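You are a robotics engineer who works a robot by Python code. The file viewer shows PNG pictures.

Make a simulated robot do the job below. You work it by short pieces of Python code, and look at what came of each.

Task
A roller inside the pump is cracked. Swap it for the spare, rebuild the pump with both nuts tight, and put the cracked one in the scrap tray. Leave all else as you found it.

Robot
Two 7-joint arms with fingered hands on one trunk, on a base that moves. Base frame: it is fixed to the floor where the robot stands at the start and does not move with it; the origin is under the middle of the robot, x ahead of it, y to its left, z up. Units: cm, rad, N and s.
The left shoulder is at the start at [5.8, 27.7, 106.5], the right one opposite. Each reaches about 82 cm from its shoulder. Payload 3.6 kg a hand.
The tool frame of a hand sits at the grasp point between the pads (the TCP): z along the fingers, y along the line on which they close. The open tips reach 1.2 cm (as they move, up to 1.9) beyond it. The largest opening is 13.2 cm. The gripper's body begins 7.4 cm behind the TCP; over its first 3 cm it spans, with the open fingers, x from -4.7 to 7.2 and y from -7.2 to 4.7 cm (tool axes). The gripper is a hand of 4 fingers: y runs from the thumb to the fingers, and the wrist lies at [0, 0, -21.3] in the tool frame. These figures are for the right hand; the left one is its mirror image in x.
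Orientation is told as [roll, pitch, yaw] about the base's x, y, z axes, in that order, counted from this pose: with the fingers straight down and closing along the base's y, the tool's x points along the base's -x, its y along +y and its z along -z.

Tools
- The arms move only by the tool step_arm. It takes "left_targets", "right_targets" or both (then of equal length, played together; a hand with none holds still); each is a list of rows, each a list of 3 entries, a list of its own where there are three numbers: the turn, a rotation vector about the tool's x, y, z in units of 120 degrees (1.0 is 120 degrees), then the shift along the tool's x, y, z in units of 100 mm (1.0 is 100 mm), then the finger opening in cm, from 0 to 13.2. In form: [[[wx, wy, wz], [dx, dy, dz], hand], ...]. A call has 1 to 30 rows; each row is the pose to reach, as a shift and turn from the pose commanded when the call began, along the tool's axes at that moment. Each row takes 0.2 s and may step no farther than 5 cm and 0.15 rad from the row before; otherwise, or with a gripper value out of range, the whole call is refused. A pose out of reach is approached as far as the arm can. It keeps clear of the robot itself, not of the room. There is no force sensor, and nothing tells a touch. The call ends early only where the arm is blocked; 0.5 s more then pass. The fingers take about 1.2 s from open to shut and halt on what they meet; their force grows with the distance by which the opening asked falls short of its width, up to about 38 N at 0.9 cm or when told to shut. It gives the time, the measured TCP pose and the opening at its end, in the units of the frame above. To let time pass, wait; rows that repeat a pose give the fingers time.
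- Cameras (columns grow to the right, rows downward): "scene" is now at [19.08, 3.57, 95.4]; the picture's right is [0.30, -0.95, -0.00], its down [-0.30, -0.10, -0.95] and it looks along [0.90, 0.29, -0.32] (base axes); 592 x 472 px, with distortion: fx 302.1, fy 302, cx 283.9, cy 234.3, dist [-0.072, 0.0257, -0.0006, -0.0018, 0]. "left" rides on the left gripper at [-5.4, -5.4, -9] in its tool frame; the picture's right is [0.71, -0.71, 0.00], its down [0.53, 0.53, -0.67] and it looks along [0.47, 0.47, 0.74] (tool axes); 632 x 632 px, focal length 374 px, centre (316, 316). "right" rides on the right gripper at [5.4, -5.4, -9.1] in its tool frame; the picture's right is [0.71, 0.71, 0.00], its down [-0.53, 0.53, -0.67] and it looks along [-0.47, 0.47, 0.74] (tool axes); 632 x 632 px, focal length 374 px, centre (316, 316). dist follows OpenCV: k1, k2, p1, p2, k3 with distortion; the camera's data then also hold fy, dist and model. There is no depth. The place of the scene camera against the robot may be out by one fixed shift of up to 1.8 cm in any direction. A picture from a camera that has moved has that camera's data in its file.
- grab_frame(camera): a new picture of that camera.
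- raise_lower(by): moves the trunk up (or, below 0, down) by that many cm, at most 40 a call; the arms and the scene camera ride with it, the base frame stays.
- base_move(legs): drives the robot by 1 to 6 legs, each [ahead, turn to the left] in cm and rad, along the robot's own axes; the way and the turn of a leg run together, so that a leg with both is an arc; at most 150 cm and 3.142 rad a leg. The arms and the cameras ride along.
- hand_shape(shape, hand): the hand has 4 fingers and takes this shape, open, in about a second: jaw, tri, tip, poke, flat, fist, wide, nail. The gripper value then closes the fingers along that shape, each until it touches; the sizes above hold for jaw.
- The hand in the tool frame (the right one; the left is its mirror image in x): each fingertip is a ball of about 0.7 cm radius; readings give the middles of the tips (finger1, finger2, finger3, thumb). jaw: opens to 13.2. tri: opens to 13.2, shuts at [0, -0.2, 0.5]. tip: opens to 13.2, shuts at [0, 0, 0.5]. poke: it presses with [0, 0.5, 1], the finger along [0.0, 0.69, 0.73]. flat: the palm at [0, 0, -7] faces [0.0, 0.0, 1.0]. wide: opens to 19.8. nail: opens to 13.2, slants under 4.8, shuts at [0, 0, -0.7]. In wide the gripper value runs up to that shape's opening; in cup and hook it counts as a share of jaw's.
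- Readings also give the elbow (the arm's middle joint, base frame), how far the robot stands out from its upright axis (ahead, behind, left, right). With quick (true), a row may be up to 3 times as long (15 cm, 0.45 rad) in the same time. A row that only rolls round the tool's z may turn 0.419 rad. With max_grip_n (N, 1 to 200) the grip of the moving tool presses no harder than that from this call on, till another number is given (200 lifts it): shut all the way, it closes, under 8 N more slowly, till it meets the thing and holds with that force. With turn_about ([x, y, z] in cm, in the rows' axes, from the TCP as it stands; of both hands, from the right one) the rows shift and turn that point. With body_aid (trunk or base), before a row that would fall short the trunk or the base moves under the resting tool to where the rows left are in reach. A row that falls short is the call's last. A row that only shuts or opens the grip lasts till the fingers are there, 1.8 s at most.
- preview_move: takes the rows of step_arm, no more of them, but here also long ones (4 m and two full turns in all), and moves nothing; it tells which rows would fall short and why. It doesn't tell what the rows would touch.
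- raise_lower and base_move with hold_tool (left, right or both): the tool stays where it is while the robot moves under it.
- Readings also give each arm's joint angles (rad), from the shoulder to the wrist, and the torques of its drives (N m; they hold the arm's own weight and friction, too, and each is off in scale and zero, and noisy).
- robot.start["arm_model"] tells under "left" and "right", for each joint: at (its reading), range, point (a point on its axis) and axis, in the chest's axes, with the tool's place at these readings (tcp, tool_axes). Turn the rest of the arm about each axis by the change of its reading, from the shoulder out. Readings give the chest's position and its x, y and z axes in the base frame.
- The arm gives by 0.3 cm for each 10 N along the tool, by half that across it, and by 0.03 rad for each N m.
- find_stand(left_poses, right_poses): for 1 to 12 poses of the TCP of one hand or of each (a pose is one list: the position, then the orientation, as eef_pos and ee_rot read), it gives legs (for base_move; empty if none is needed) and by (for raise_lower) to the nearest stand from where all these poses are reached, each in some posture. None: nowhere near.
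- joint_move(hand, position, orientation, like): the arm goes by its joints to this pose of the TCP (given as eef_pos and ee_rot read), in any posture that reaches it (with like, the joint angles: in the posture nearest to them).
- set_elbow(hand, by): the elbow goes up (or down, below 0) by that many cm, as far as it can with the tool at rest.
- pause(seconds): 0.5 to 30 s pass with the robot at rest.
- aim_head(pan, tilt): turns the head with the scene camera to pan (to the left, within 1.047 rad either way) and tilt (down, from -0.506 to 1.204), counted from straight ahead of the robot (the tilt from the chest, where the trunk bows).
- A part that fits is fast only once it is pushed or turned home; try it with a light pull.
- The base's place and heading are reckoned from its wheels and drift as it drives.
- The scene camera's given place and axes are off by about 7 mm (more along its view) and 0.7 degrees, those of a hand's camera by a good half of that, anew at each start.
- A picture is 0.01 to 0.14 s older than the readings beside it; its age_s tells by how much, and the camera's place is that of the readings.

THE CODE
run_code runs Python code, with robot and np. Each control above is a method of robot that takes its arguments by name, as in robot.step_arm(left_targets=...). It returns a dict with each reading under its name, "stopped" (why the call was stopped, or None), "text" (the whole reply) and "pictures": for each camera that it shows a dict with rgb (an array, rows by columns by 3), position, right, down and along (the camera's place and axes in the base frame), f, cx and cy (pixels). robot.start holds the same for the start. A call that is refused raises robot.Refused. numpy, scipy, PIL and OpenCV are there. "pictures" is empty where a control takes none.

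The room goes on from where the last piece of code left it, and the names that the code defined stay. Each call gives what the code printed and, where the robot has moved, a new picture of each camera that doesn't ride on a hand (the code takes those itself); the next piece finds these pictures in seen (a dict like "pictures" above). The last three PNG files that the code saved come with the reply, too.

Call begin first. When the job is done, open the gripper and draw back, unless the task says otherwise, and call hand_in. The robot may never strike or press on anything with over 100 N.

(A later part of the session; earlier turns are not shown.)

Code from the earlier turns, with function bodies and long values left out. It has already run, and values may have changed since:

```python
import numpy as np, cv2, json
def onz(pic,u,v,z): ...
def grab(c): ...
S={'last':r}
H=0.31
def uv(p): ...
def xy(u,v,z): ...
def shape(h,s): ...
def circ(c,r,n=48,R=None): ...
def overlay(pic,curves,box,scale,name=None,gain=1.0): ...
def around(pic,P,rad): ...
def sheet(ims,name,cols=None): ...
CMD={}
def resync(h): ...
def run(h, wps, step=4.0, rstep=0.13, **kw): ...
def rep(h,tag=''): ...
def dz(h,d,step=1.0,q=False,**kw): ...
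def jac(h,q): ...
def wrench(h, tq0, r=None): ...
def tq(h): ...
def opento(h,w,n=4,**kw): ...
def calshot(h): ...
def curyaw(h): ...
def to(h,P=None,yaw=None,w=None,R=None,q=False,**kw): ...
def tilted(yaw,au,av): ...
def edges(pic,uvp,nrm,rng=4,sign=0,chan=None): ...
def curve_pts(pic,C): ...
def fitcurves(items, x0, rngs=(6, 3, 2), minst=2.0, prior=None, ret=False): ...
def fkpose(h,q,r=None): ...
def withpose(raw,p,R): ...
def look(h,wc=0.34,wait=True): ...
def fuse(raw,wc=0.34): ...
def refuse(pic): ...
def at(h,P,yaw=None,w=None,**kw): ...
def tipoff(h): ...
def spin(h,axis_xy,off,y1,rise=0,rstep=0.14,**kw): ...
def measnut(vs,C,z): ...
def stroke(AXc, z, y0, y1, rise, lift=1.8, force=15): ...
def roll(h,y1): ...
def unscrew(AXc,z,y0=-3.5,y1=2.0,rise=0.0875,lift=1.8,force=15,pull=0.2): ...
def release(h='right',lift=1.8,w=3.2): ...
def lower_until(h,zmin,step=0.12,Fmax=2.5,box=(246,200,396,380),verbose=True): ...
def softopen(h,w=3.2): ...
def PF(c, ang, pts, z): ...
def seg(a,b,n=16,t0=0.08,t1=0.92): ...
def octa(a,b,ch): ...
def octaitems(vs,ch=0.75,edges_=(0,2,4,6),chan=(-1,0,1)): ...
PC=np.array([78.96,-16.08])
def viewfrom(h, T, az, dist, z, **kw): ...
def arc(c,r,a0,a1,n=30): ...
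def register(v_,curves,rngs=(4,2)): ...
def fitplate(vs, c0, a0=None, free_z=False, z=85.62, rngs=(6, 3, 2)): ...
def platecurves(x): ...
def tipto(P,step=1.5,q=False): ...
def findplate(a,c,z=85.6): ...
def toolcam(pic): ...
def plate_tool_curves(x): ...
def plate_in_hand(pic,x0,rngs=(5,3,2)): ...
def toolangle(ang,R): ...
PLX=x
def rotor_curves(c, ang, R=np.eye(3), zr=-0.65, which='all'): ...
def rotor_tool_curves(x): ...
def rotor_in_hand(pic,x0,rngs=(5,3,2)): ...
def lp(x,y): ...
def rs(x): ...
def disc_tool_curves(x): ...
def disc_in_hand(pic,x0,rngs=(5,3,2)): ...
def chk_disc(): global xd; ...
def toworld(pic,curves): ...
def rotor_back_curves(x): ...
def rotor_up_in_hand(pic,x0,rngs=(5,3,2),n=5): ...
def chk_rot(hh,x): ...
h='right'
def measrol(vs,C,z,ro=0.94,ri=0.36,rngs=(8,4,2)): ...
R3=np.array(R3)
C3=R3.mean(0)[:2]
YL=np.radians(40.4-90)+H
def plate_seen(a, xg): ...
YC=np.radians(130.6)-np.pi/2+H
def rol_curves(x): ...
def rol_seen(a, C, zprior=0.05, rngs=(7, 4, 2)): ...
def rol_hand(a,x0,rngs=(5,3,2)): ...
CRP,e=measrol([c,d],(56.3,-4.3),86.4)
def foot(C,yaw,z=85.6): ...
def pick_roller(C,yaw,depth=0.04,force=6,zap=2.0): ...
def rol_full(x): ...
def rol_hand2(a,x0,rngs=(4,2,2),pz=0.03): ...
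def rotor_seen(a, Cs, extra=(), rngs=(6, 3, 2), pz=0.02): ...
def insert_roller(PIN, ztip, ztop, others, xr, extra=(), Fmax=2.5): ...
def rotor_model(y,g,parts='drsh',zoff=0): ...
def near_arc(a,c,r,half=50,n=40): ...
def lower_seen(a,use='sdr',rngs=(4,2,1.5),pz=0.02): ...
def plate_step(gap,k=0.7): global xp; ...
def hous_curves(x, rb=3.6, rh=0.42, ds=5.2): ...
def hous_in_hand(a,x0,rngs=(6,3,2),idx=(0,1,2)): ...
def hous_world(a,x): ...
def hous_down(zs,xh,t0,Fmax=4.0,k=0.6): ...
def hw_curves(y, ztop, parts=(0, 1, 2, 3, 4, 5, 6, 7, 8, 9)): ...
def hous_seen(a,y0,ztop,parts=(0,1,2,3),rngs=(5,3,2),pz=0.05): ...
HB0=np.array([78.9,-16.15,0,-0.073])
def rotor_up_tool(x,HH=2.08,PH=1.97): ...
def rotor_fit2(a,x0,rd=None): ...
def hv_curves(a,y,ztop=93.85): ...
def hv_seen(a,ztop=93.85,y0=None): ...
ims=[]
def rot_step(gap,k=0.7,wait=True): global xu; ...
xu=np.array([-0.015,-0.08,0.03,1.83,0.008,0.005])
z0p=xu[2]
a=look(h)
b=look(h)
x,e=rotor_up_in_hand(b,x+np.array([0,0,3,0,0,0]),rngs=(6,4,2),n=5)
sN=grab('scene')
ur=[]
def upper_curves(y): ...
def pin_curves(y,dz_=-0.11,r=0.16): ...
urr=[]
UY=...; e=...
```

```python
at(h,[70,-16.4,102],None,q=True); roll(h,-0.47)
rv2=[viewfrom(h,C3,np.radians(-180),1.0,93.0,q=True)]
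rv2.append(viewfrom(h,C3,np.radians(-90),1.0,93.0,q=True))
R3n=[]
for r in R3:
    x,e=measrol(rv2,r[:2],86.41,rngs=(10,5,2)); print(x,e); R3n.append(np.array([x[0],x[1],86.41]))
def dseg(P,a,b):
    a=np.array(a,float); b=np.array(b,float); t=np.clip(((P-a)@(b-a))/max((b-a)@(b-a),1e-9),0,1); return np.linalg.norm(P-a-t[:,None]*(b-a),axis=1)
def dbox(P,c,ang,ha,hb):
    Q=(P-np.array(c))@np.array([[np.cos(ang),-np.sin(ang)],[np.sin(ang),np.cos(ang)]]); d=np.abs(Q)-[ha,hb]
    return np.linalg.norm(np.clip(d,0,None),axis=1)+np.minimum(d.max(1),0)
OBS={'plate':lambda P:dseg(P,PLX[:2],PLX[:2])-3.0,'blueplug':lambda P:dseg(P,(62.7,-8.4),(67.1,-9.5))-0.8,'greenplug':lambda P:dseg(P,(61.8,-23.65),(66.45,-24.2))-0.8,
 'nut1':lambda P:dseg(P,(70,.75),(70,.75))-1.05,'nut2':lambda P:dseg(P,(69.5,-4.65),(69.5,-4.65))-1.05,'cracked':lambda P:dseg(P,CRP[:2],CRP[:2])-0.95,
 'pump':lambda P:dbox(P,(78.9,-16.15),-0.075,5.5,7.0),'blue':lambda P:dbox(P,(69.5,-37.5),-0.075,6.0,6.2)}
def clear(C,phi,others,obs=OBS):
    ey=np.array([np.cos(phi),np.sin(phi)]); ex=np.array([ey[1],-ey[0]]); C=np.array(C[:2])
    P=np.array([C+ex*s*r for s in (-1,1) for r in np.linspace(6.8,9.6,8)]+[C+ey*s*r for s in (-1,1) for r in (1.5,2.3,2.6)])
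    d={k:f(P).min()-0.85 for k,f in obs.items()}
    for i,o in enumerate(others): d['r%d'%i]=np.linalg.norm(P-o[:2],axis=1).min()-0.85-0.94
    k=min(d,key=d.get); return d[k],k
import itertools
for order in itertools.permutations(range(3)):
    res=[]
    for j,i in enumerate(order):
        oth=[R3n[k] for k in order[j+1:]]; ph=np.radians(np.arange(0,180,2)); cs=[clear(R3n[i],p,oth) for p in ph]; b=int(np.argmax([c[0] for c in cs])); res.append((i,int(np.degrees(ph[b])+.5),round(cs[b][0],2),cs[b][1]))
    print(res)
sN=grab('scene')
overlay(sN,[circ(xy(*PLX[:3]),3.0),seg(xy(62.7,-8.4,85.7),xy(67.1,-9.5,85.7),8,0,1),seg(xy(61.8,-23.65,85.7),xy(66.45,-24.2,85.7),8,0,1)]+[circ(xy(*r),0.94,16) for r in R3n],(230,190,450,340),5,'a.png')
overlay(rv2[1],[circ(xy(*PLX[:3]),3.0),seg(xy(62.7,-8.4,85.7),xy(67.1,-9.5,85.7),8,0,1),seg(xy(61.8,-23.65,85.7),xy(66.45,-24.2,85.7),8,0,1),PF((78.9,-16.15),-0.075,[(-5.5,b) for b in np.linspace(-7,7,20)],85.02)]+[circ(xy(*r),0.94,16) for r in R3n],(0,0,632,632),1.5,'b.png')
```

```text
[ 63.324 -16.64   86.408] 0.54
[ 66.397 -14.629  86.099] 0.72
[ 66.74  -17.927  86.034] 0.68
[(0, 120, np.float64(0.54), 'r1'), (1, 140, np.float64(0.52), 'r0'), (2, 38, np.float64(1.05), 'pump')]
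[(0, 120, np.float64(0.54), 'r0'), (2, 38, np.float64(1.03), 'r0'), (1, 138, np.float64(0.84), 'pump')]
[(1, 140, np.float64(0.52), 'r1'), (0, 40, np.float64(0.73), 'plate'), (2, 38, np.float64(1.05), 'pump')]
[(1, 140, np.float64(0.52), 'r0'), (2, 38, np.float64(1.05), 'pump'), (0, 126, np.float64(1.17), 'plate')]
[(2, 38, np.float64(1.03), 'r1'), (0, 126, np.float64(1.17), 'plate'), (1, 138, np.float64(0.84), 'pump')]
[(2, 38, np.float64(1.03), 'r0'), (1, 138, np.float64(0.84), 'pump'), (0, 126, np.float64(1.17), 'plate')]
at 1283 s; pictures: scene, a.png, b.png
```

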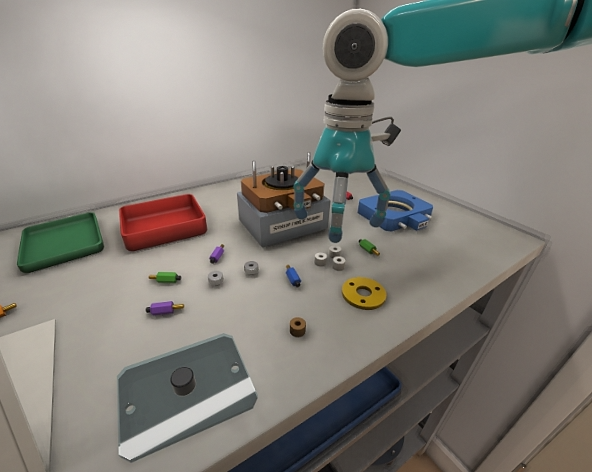

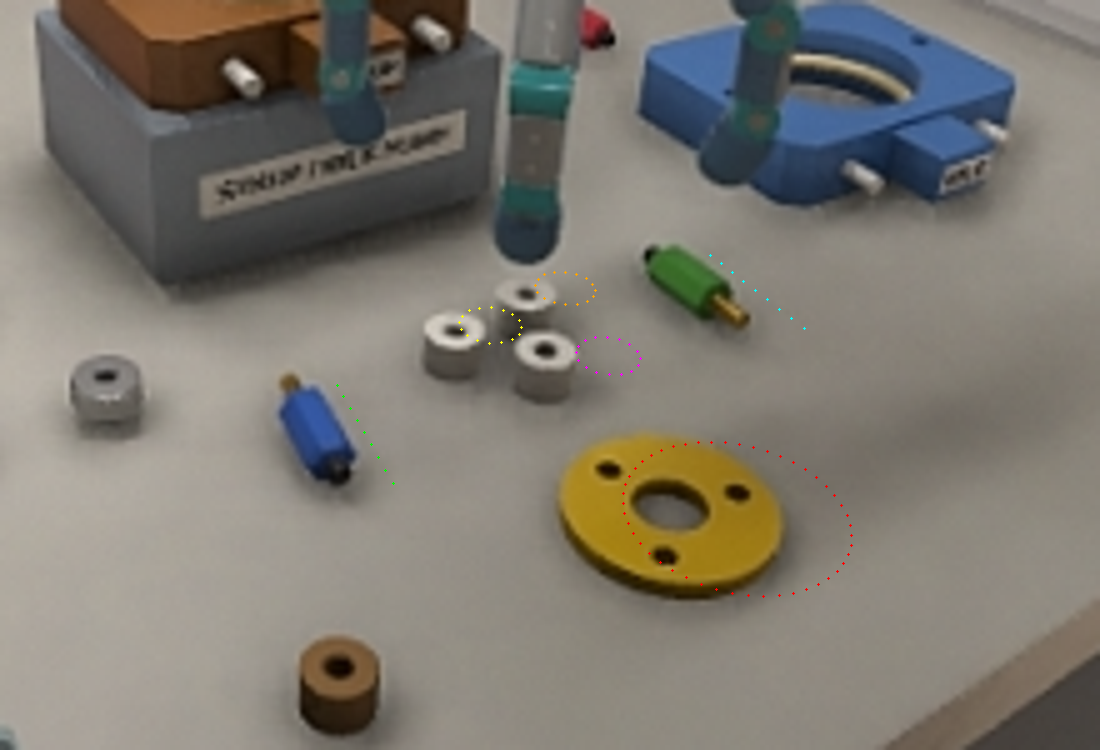

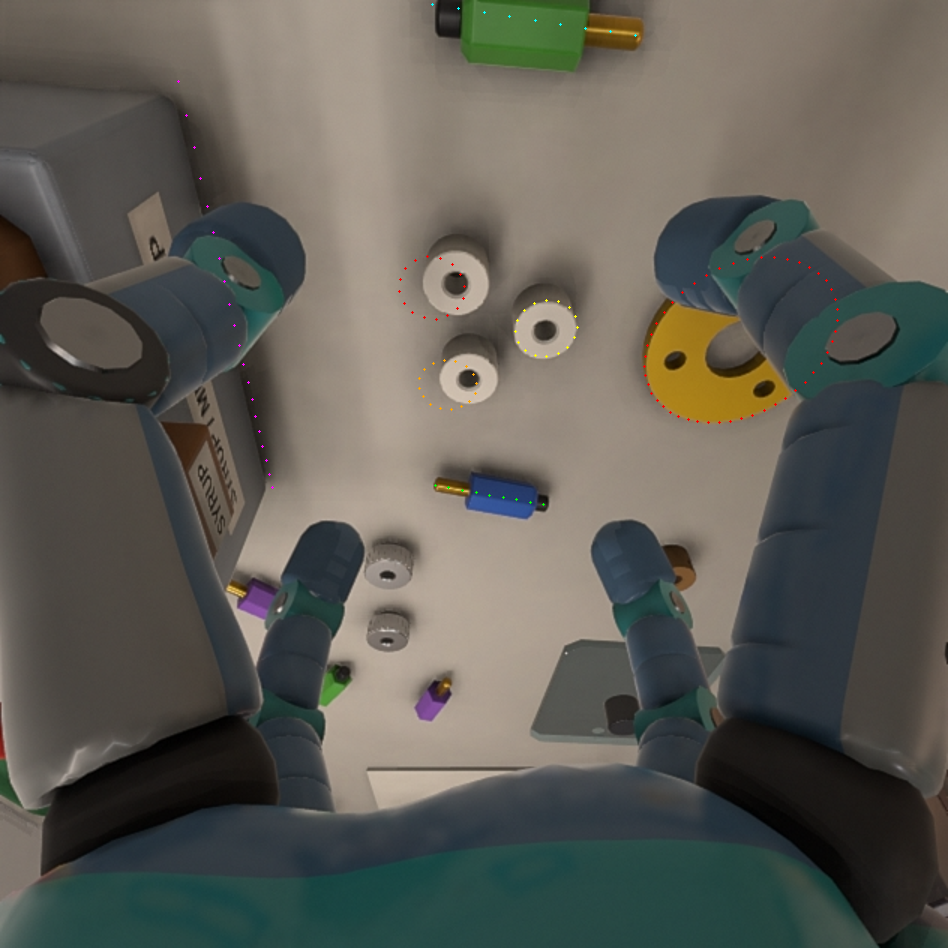

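```python
R3n=[]
for px in ((546,329),(468,378),(455,283)):
    c=uv(onz(rv2[1],px[0]/1.5-0.2,px[1]/1.5-0.2,86.41)); x,e=measrol(rv2,c[:2],86.41,rngs=(4,2)); print(x,e); R3n.append(np.array([x[0],x[1],86.41]))
for order in itertools.permutations(range(3)):
    res=[]
    for j,i in enumerate(order):
        oth=[R3n[k] for k in order[j+1:]]; ph=np.radians(np.arange(0,180,2)); cs=[clear(R3n[i],p,oth) for p in ph]; b=int(np.argmax([c[0] for c in cs])); res.append((i,int(np.degrees(ph[b])+.5),float(round(cs[b][0],2)),cs[b][1]))
    print(res)
```

```text
[ 63.324 -16.64   86.407] 0.54
[ 65.655 -14.941  86.41 ] 0.48
[ 66.04  -18.088  86.417] 0.37
[(0, 114, 0.05, 'plate'), (1, 142, 0.45, 'r0'), (2, 38, 1.68, 'blueplug')]
[(0, 114, 0.05, 'plate'), (2, 34, 1.02, 'blueplug'), (1, 138, 1.24, 'pump')]
[(1, 142, 0.45, 'r1'), (0, 40, 0.73, 'plate'), (2, 38, 1.68, 'blueplug')]
[(1, 142, 0.45, 'r0'), (2, 42, 1.14, 'r0'), (0, 126, 1.17, 'plate')]
[(2, 36, 0.98, 'r0'), (0, 126, 1.17, 'plate'), (1, 138, 1.24, 'pump')]
[(2, 36, 0.98, 'r1'), (1, 138, 1.17, 'r0'), (0, 126, 1.17, 'plate')]
at 1283 s; pictures: none, as the robot has not moved
```

```python
def upper_seen(a,y0,skip=None,rollers=(),rngs=(4,2,1.5)):
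    def cur(y):
        o=upper_curves(y)+[c for k,c in enumerate(pin_curves(y)) if k!=skip]
        o.append(near_arc(a,xy(y[0],y[1],y[2]-2.08),2.96,100,60))
        for k in rollers: o.append(circ(xy(y[0]+2.05*np.cos(y[3]+k*2*np.pi/3),y[1]+2.05*np.sin(y[3]+k*2*np.pi/3),y[2]-0.70),0.94,48))
        return o
    n=len(cur(y0)); y,e,k=fitcurves([(a,lambda y,i=i:cur(y)[i],0,None) for i in range(n)],y0,rngs=rngs,minst=1.0,prior=[1,1,0.025,0.03]); return y,e,cur(y)
def pinpos(y,k): return np.array([y[0]+2.05*np.cos(y[3]+k*2*np.pi/3),y[1]+2.05*np.sin(y[3]+k*2*np.pi/3),y[2]-0.11])
def insert_upper(k,xr,rollers,gaps,Fmax=3.0):
    t0=tq(h); ims=[]
    for gap in gaps:
        a=look(h,wait=gap is None or gap>-0.1); xr,bot,e=rol_hand2(a,xr); y,e2,cur=upper_seen(a,UY,None if gap is not None and gap>0.85 else k,rollers); pin=a['fR'].T@(xy(*pinpos(y,k))-a['fp']); F=wrench(h,t0)
        d=pin-bot; print('gap',round(d[2],2),'off',np.round(d[:2],2),'rol',np.round(xr,2),'F',np.round(F,1),'w',S['last']['right_width'],'rotor',np.round(y,2),round(e2,2))
        ims.append(overlay(a,cur+[circ(xy(*pinpos(y,k)),0.16,12)] if gap is not None and gap>0.1 else [],(216,156,436,376),2.1,gain=1.3))
        if F[2]>Fmax or abs(xr[3])>0.12 or abs(xr[4])>0.12: print('stop'); sheet(ims[-8:],'a.png',4); return False,xr
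        if gap is None: break
        kk=0.6 if gap>-0.1 else 0.25
        run(h,[(CMD[h][0]+CMD[h][1]@np.array([d[0]*kk,d[1]*kk,d[2]-gap]),None,None)],step=0.6)
    sheet(ims[-8:],'a.png',4); return True,xr
phi2yaw=lambda d:np.radians(d-90)+H
at(h,[64,-17,101],phi2yaw(36),q=True)
shape(h,'tip'); opento(h,3.0,6)
at(h,[R3n[2][0],R3n[2][1],95],phi2yaw(36),q=True,step=3)
xr=pick_roller(R3n[2],phi2yaw(36))
```

```text
width 3.04 tips [[9.48, 0.05, -0.84], [0.0, 2.24, 0.44], [-9.61, 0.01, -0.87], [-0.01, -2.25, 0.49]]
seen [-0.12  -0.073  1.935] 0.16
seen [ 0.014 -0.027  0.733] 0.17
seen [ 0.081 -0.034  0.024] 0.19 [0.2 0.5 0.2]
held [ 0.112 -0.113 -0.035  0.044 -0.004] 0.22 2.02 [[7.73, 0.01, 0.25], [0.0, 1.28, 0.4], [-8.11, 0.06, 0.05], [0.01, -1.57, 0.43]]
up [ 0.143 -0.153 -0.112  0.04   0.016] 0.23 2.02
at 1299 s; pictures: scene, a.png
```

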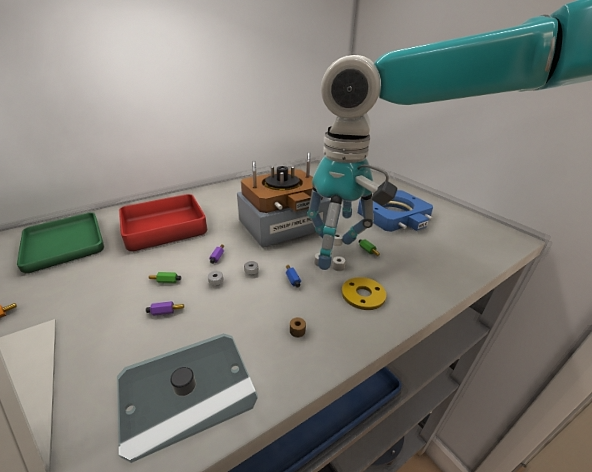

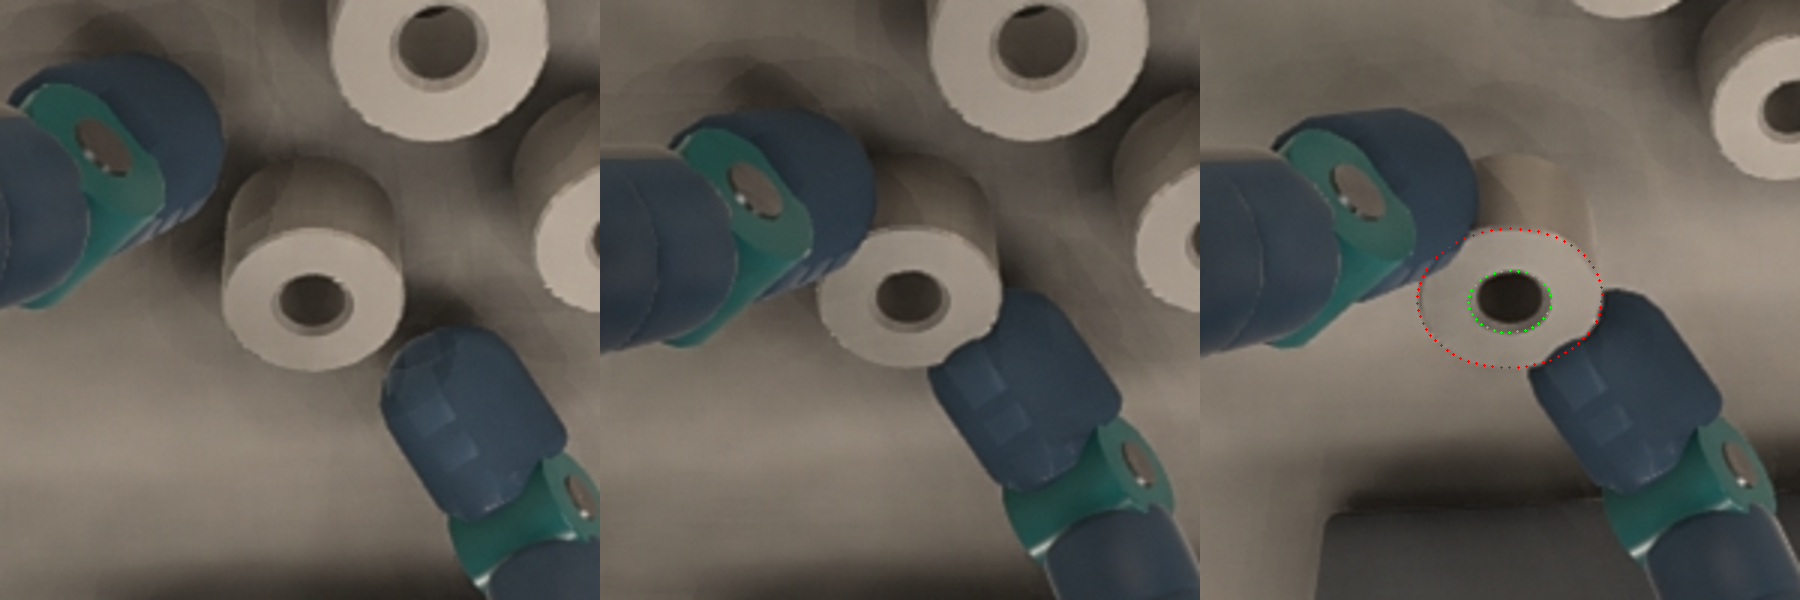

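```python
def carry_to_pin(k,yaw,xr):
    P=pinpos(UY,k)
    dz(h,101.5-CMD[h][0][2],step=3,q=True)
    b=look(h,wait=False); xr,bot,e=rol_hand2(b,xr); print('carry',xr,round(e,2),S['last']['right_width']); assert S['last']['right_width']>1.2
    at(h,[P[0],P[1],101.5],yaw,step=3,q=True)
    at(h,[P[0],P[1],99.8],yaw,step=1.7,q=True)
    return xr
xr=carry_to_pin(1,YL,np.array([0.08,-0.07,0.03,0,0]))
ok,xr=insert_upper(1,xr,(),(0.9,0.3,None))
```

```text
carry [ 0.08  -0.062  0.021  0.023 -0.015] 0.18 2.02
gap 2.04 off [-0.11  0.04] rol [ 0.08 -0.07  0.01  0.01 -0.02] F [0.1 0.3 0. ] w 2.02 rotor [ 78.88 -16.11  96.44   0.47] 0.3
gap 0.83 off [0.07 0.06] rol [ 0.09 -0.07  0.    0.02 -0.02] F [ 0.2  0.1 -0.5] w 2.02 rotor [ 78.87 -16.18  96.46   0.41] 0.23
gap 0.39 off [-0.05 -0.17] rol [ 0.09 -0.08 -0.01  0.02 -0.02] F [-0.   0.4  0.4] w 2.02 rotor [ 78.88 -16.13  96.45   0.53] 0.23
at 1305 s; pictures: scene, a.png
```

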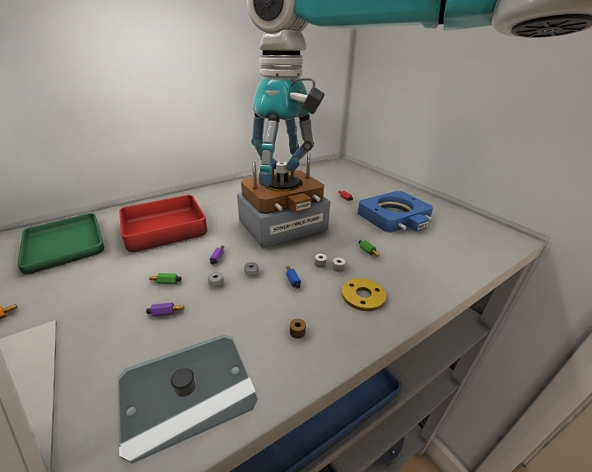

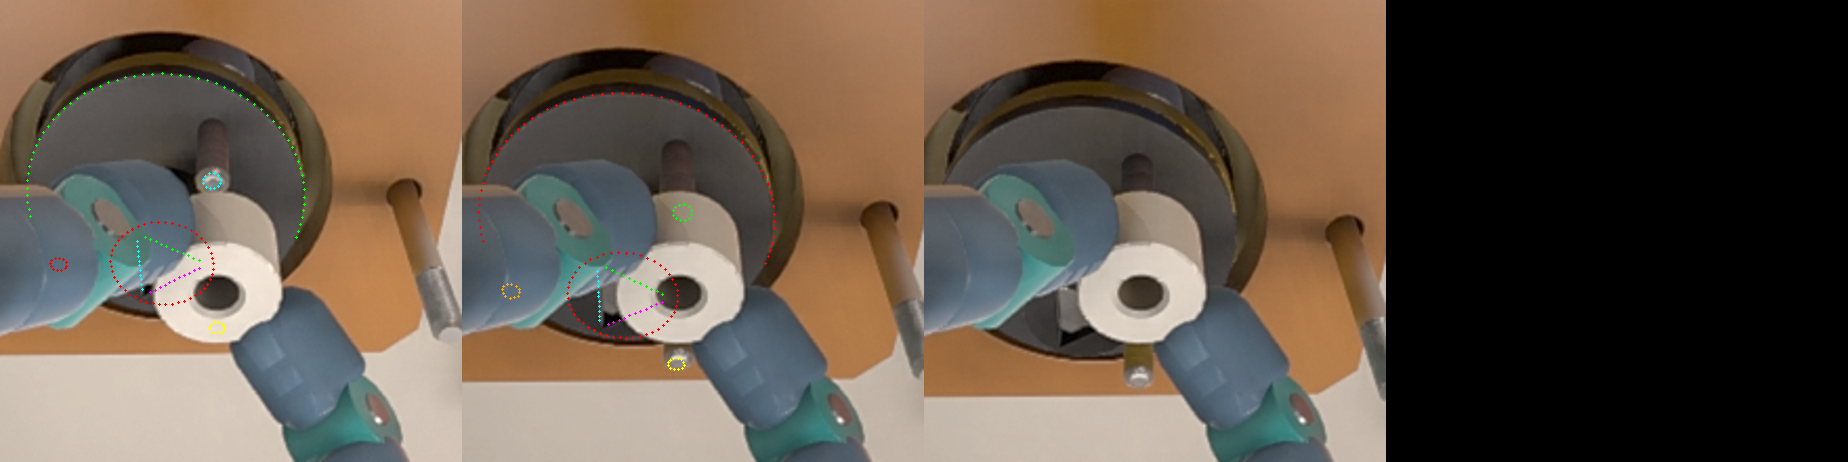

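```python
def pin_sides(a,c,z0,z1,r=0.28):
    d=np.array(a['position'])-c; n=np.array([-d[1],d[0],0]); n/=np.linalg.norm(n)
    return [seg([*(c+s*r*n)[:2],z0],[*(c+s*r*n)[:2],z1],10,0,1) for s in (-1,1)]
def upper_seen(a,y0,skip=None,rollers=(),rngs=(4,2,1.5),k=None):
    def cur(y):
        o=[near_arc(a,xy(y[0],y[1],y[2]-2.08),2.96,60,50)]
        for j in rollers: o.append(circ(xy(*pinpos(y,j)[:2],y[2]-0.70),0.94,48))
        for j in range(3):
            if j not in rollers: o+=pin_sides(a,xy(*pinpos(y,j)),y[2]-2.0,y[2]-1.2)
        return o
    n=len(cur(y0)); y,e,k=fitcurves([(a,lambda y,i=i:cur(y)[i],0,None) for i in range(n)],y0,rngs=rngs,minst=1.5,prior=[0.1,0.1,0.02,0.003]); return y,e,cur(y)
ok,xr=insert_upper(1,xr,(),(0.25,0.0,-0.25,-0.55,-0.9,-1.3,-1.65,-1.9,None))
```

```text
gap 0.41 off [-0.   -0.02] rol [ 0.09 -0.08 -0.01  0.02 -0.02] F [ 0.  -0.3 -0.4] w 2.02 rotor [ 78.88 -16.12  96.43   0.46] 0.13
gap 0.26 off [-0.03  0.09] rol [ 0.1  -0.09 -0.01  0.02 -0.01] F [ 0.  -0.6 -0.3] w 1.98 rotor [ 78.93 -16.08  96.43   0.45] 0.15
gap -0.04 off [ 0.04 -0.07] rol [ 0.1  -0.09 -0.01  0.01 -0.02] F [-0.4 -0.3  0.1] w 1.98 rotor [ 78.8  -16.14  96.43   0.46] 0.14
gap -0.27 off [0.06 0.04] rol [ 0.1  -0.09 -0.02  0.02 -0.01] F [-0.1 -0.4  0.4] w 1.98 rotor [ 78.91 -16.1   96.43   0.45] 0.25
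gap -0.59 off [-0.01 -0.05] rol [ 0.1  -0.09 -0.02  0.02 -0.01] F [-0.1 -0.6 -0.1] w 1.98 rotor [ 78.85 -16.13  96.43   0.47] 0.25
gap -0.67 off [-0.09  0.03] rol [ 0.1  -0.09 -0.02  0.02 -0.02] F [-0.7 -0.4  0.6] w 1.98 rotor [ 78.92 -16.13  96.25   0.49] 0.22
gap -1.5 off [0.04 0.  ] rol [ 0.11 -0.1  -0.03  0.01 -0.02] F [-0.7 -0.2  0.8] w 1.97 rotor [ 78.78 -16.07  96.43   0.45] 0.33
gap -1.62 off [-0.01 -0.03] rol [ 0.12 -0.21 -0.02 -0.05 -0.03] F [ 0.2 -0.9 -0.1] w 1.83 rotor [ 78.8  -16.12  96.43   0.45] 0.37
gap -1.85 off [-0.04  0.  ] rol [ 0.11 -0.18 -0.02 -0.06 -0.02] F [ 0.2 -0.3  1.3] w 1.71 rotor [ 78.91 -16.08  96.43   0.45] 0.22
at 1312 s; pictures: scene, a.png
```

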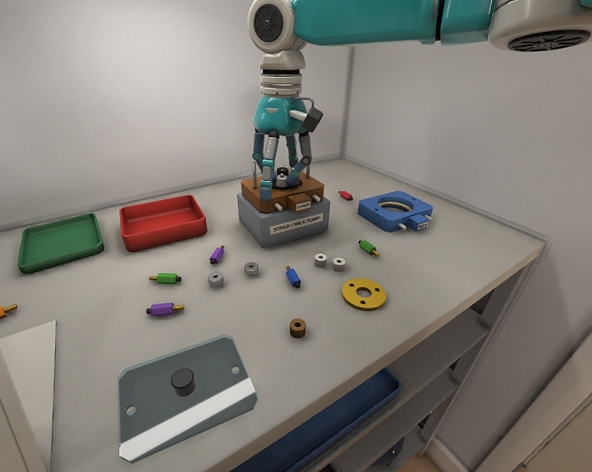

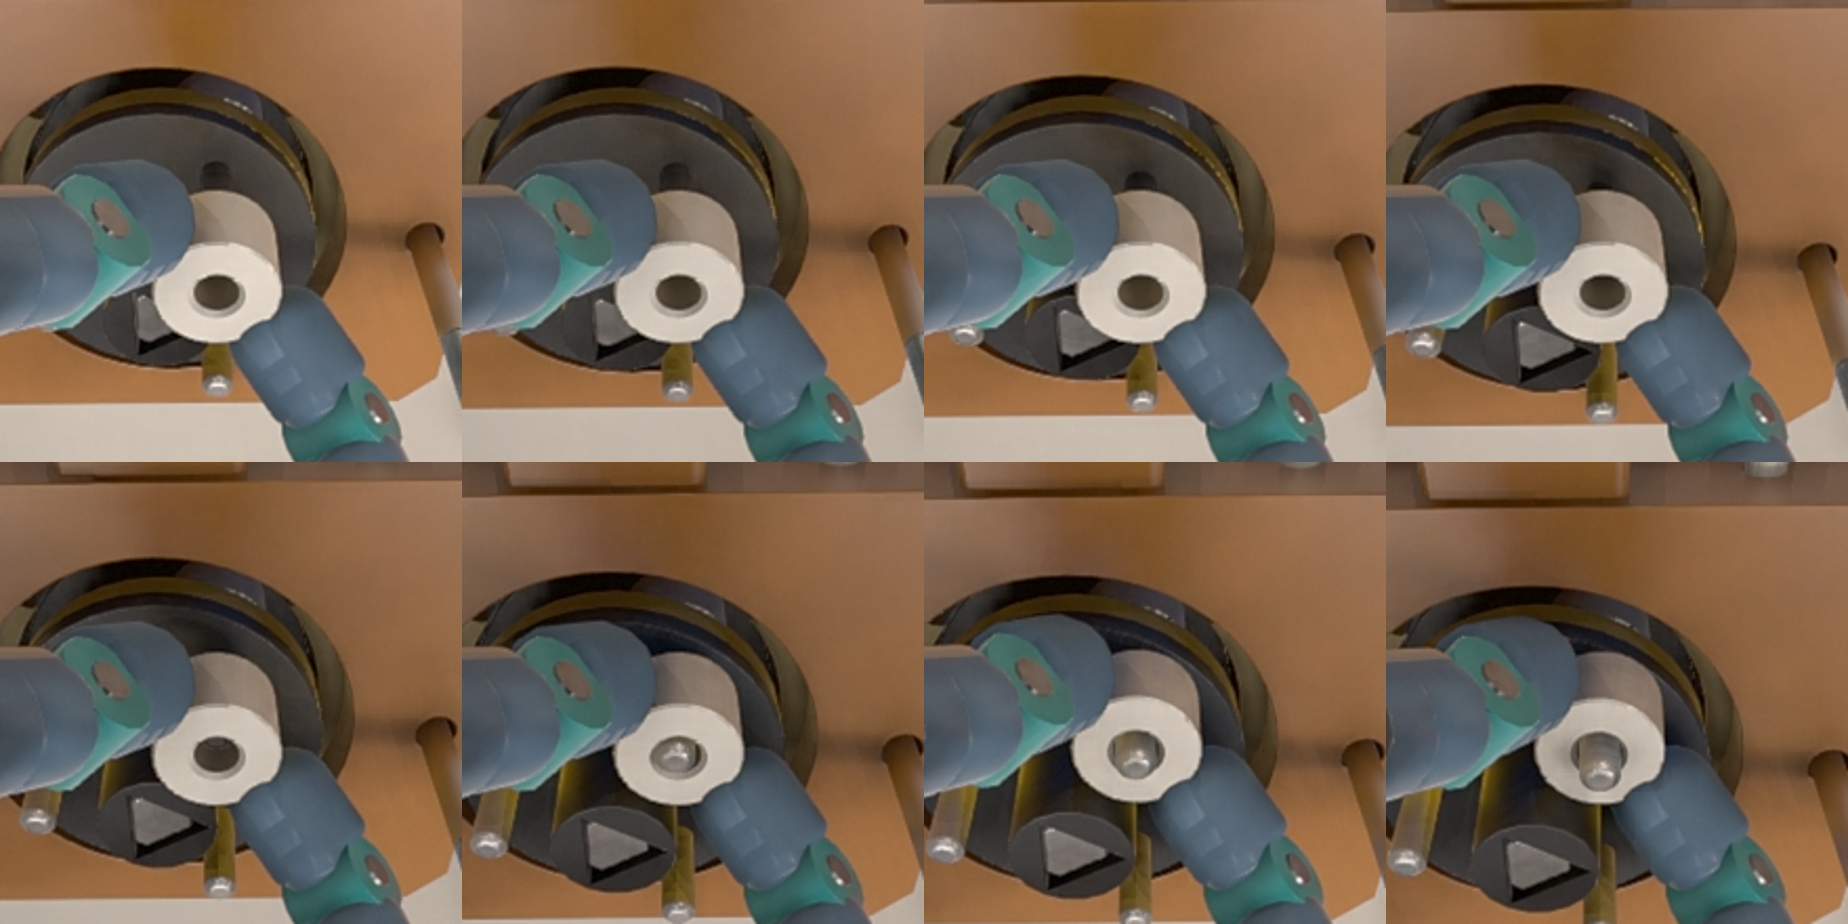

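```python
def drop_roller():
    run(h,[(None,None,w) for w in (1.5,1.9,2.3,2.7,3.0,3.0)]); c=look(h)
    dz(h,3.0,step=1,q=True); d=look(h); dz(h,101.5-CMD[h][0][2],step=1.7,q=True); f=look(h); return c,d,f
c,d,f=drop_roller()
sheet([overlay(v_,[circ(xy(*pinpos(UY,1)[:2],95.73),0.94)],around(v_,xy(*PC,95),110),2.9,gain=1.3) for v_ in (c,d,f)],'b.png')
at(h,[R3n[1][0]-1,R3n[1][1],101.5],phi2yaw(138),q=True,step=3)
at(h,[R3n[1][0]-0.5,R3n[1][1],94],phi2yaw(138),q=True,step=3)
xr=pick_roller(R3n[1],phi2yaw(138))
```

```text
seen [-0.066 -0.028  1.856] 0.16
seen [-0.007  0.035  0.758] 0.19
seen [-0.019 -0.048  0.127] 0.18 [0.1 0.1 0.8]
held [-0.014  0.001  0.097  0.022 -0.043] 0.21 1.73 [[8.0, -0.02, 0.15], [0.01, 1.29, 0.41], [-7.91, 0.0, 0.28], [0.01, -1.4, 0.41]]
up [ 0.047 -0.095 -0.061  0.005  0.023] 0.17 1.73
at 1330 s; pictures: scene, b.png, a.png
```

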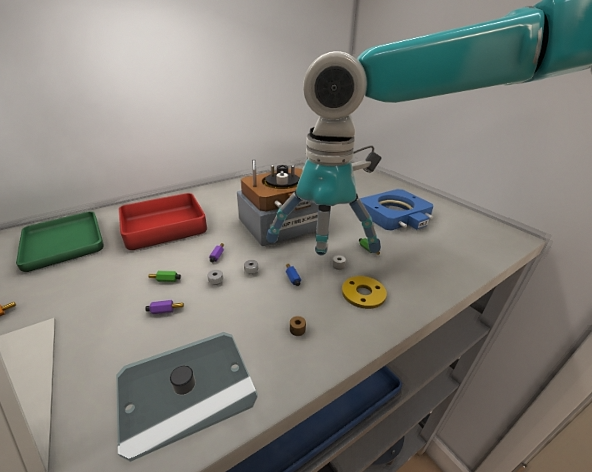

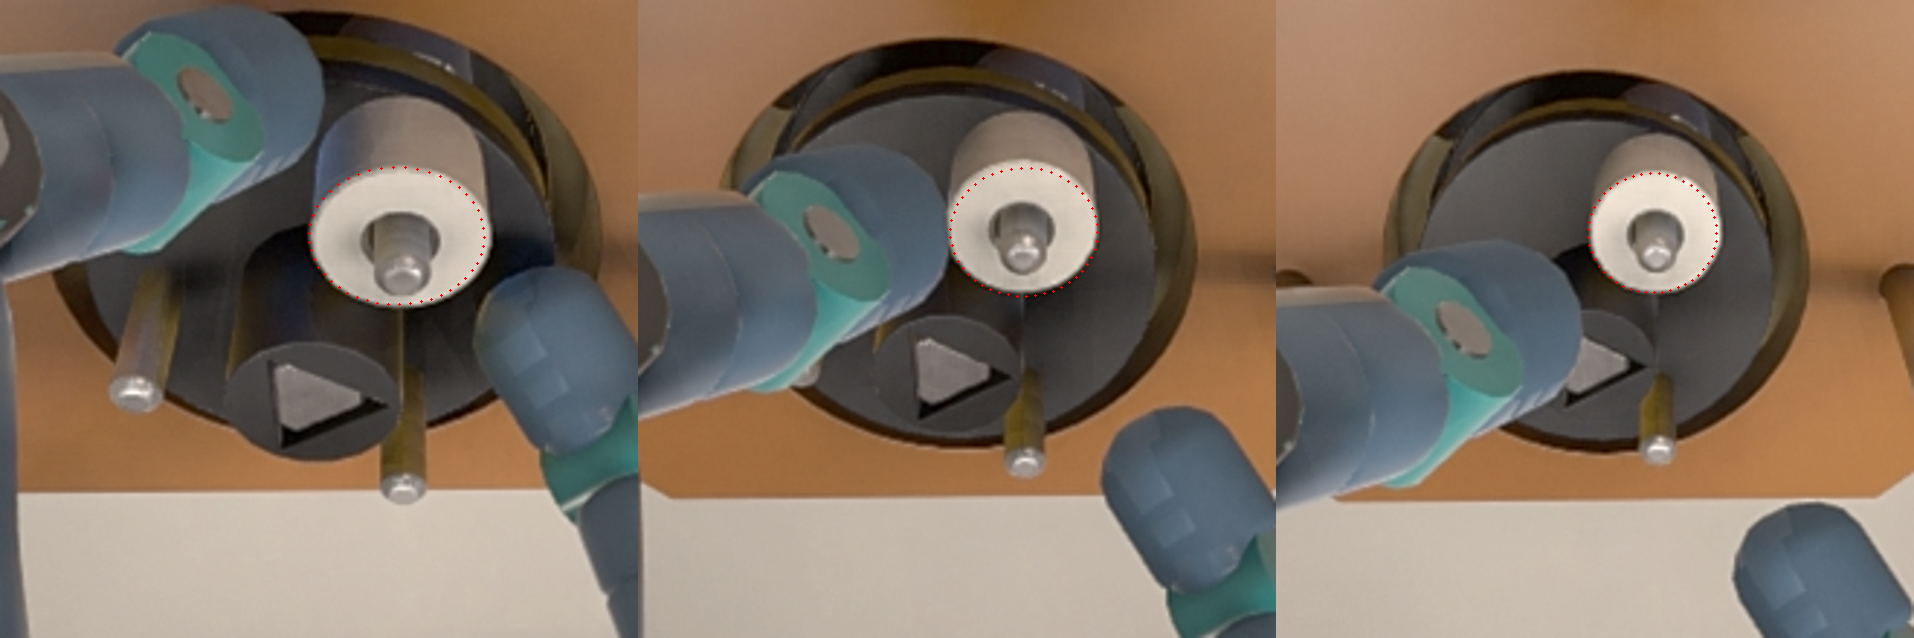

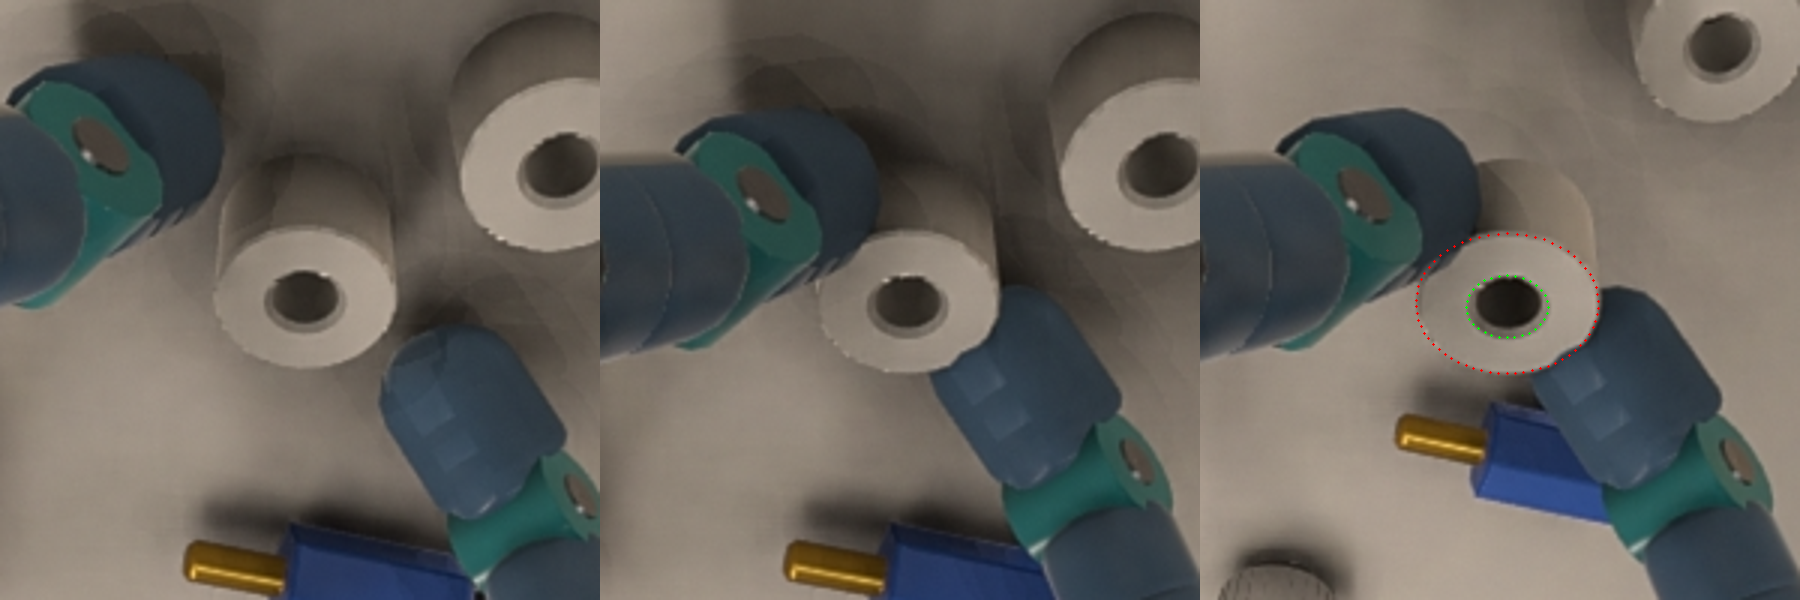

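```python
xr=carry_to_pin(0,YC,np.array([0.0,-0.04,0.05,0,0]))
ok,xr=insert_upper(0,xr,(1,),(0.9,0.3,0.0,-0.25,-0.55,-0.9,-1.3,-1.65,-1.88,None))
```

```text
carry [-0.023 -0.036  0.046 -0.008  0.021] 0.21 1.73
gap 1.84 off [ 0.11 -0.08] rol [-0.01 -0.03  0.02  0.02  0.01] F [-0.3 -0.3 -0.8] w 1.73 rotor [ 78.88 -16.3   96.66   0.46] 0.37
gap 0.94 off [0.06 0.01] rol [ 0.   -0.04  0.01  0.02  0.01] F [-0.8 -0.2  0.2] w 1.73 rotor [ 78.86 -16.26  96.62   0.46] 0.3
gap 0.35 off [0.01 0.01] rol [ 0.   -0.04  0.01  0.02  0.  ] F [-1.  -0.3  0.9] w 1.73 rotor [ 78.87 -16.23  96.56   0.46] 0.24
gap 0.14 off [-0.14  0.09] rol [ 0.01 -0.04  0.    0.01  0.01] F [-1.1 -0.4  1.5] w 1.73 rotor [ 78.91 -16.15  96.44   0.47] 0.27
gap -0.14 off [-0.07  0.07] rol [-0.07 -0.02 -0.03  0.02  0.14] F [ 0.2 -0.   3.6] w 1.73 rotor [ 78.81 -16.16  96.48   0.46] 0.35
stop
at 1338 s; pictures: scene, a.png
```

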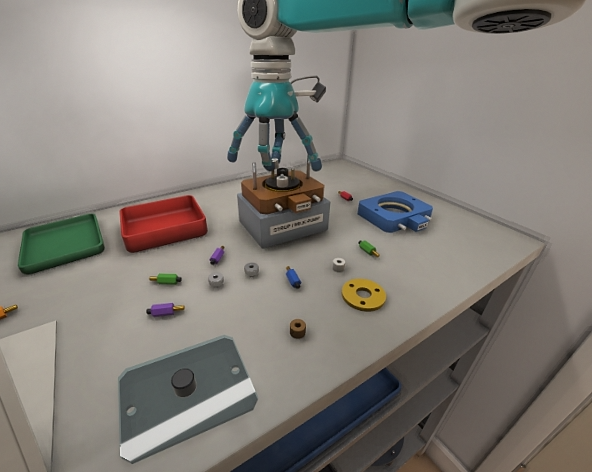

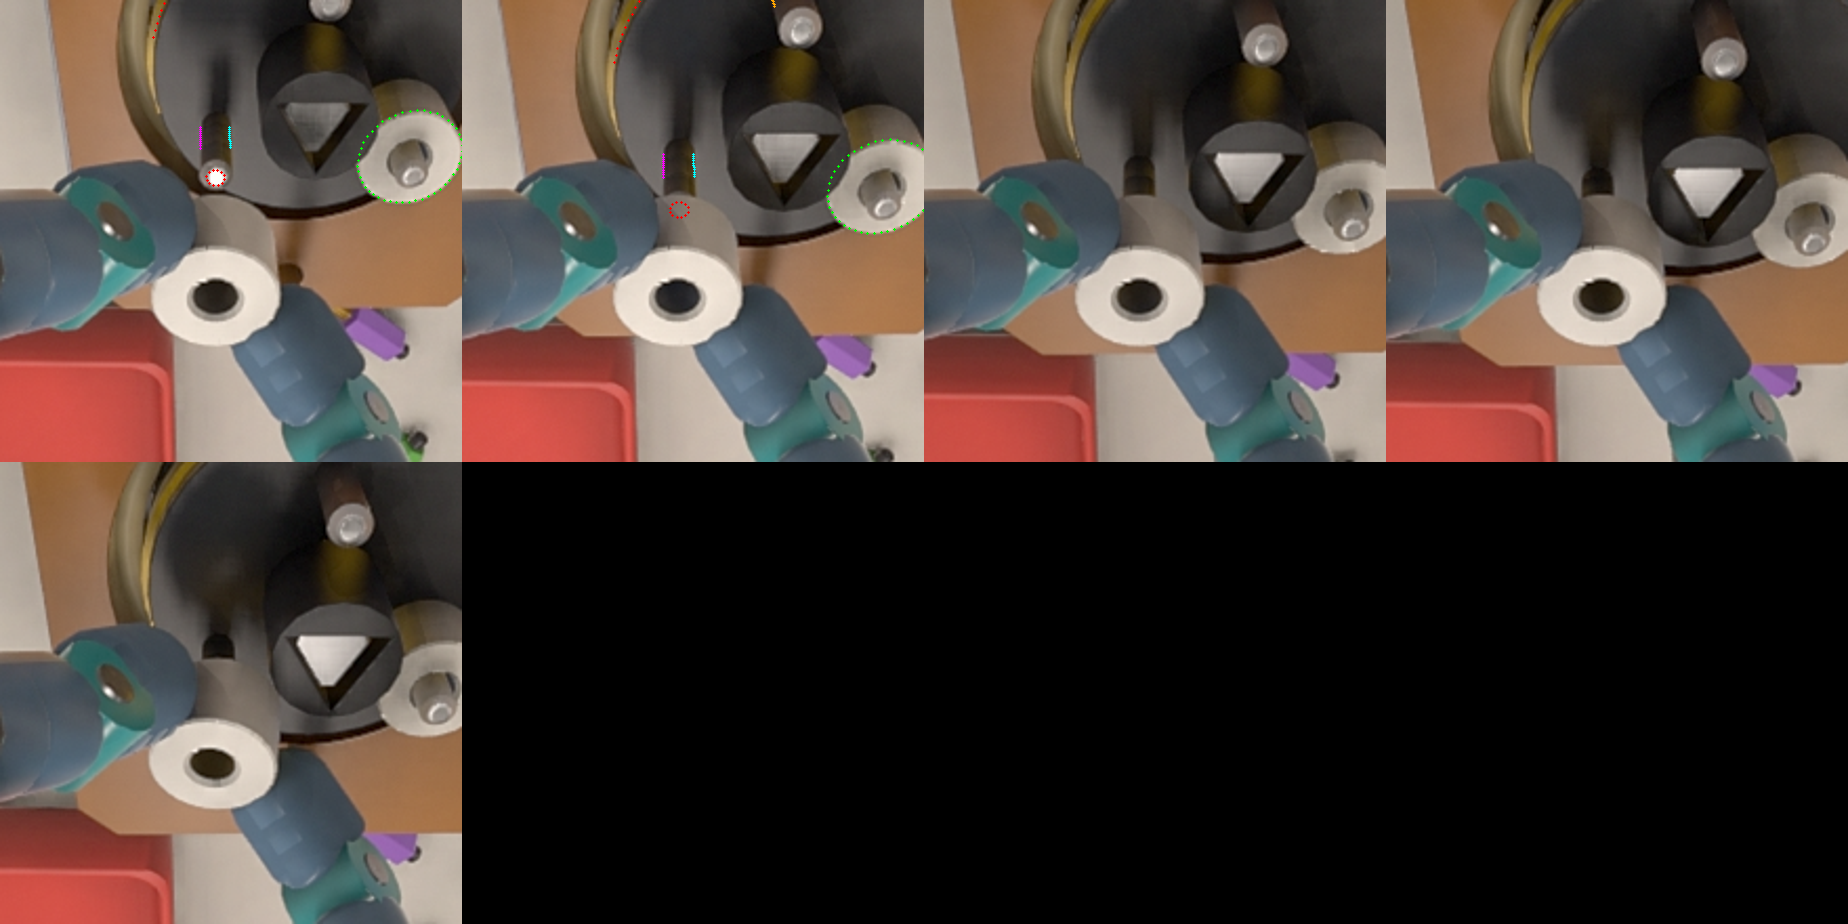

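```python
dz(h,2.0,step=0.7,q=True)
a=look(h); xr,bot,e=rol_hand2(a,xr); print(xr,bot,e,S['last']['right_width'])
def upper_seen2(a,y0,pins=(),rollers=(),hub=True,arc=False,rngs=(5,2,1.5),pz=0.004,pa=0.02):
    def cur(y):
        o=upper_curves(y) if hub else []
        o+=[pin_curves(y)[j] for j in pins]
        if arc: o.append(near_arc(a,xy(y[0],y[1],y[2]-2.08),2.96,60,50))
        for j in rollers: o.append(circ(xy(*pinpos(y,j)[:2],y[2]-0.70),0.94,48))
        return o
    n=len(cur(y0)); y,e,k=fitcurves([(a,lambda y,i=i:cur(y)[i],0,None) for i in range(n)],y0,rngs=rngs,minst=1.5,prior=[1,1,pz,pa]); return y,e,cur(y)
for kw in (dict(pins=(0,1,2)),dict(pins=(0,1,2),pz=1),dict(pins=(0,1,2),rollers=(1,),pz=1),dict(pins=(0,1,2),hub=False)):
    y,e,cur=upper_seen2(a,UY,**kw); print(y,round(e,2),a['fR'].T@(xy(*pinpos(y,0))-a['fp']))
y,e,cur=upper_seen2(a,UY,pins=(0,1,2))
sheet([overlay(a,cur,(236,116,456,356),4,gain=1.3),overlay(toolcam(a),rol_full(xr),(236,116,456,356),4,gain=1.3)],'a.png')
```

```text
[ 0.011 -0.039 -0.029  0.036  0.024] [ 0.044 -0.089  1.35 ] 0.1684970887299518 1.73
[ 78.884 -16.165  96.434   0.446] 0.35 [ 0.007 -0.017  3.121]
[ 78.884 -16.17   96.444   0.445] 0.34 [ 0.011 -0.023  3.112]
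[ 78.885 -16.22   96.527   0.455] 0.24 [ 0.038 -0.041  3.028]
[ 78.863 -16.133  96.434   0.423] 0.24 [ 0.015 -0.024  3.121]
at 1339 s; pictures: scene, a.png
```

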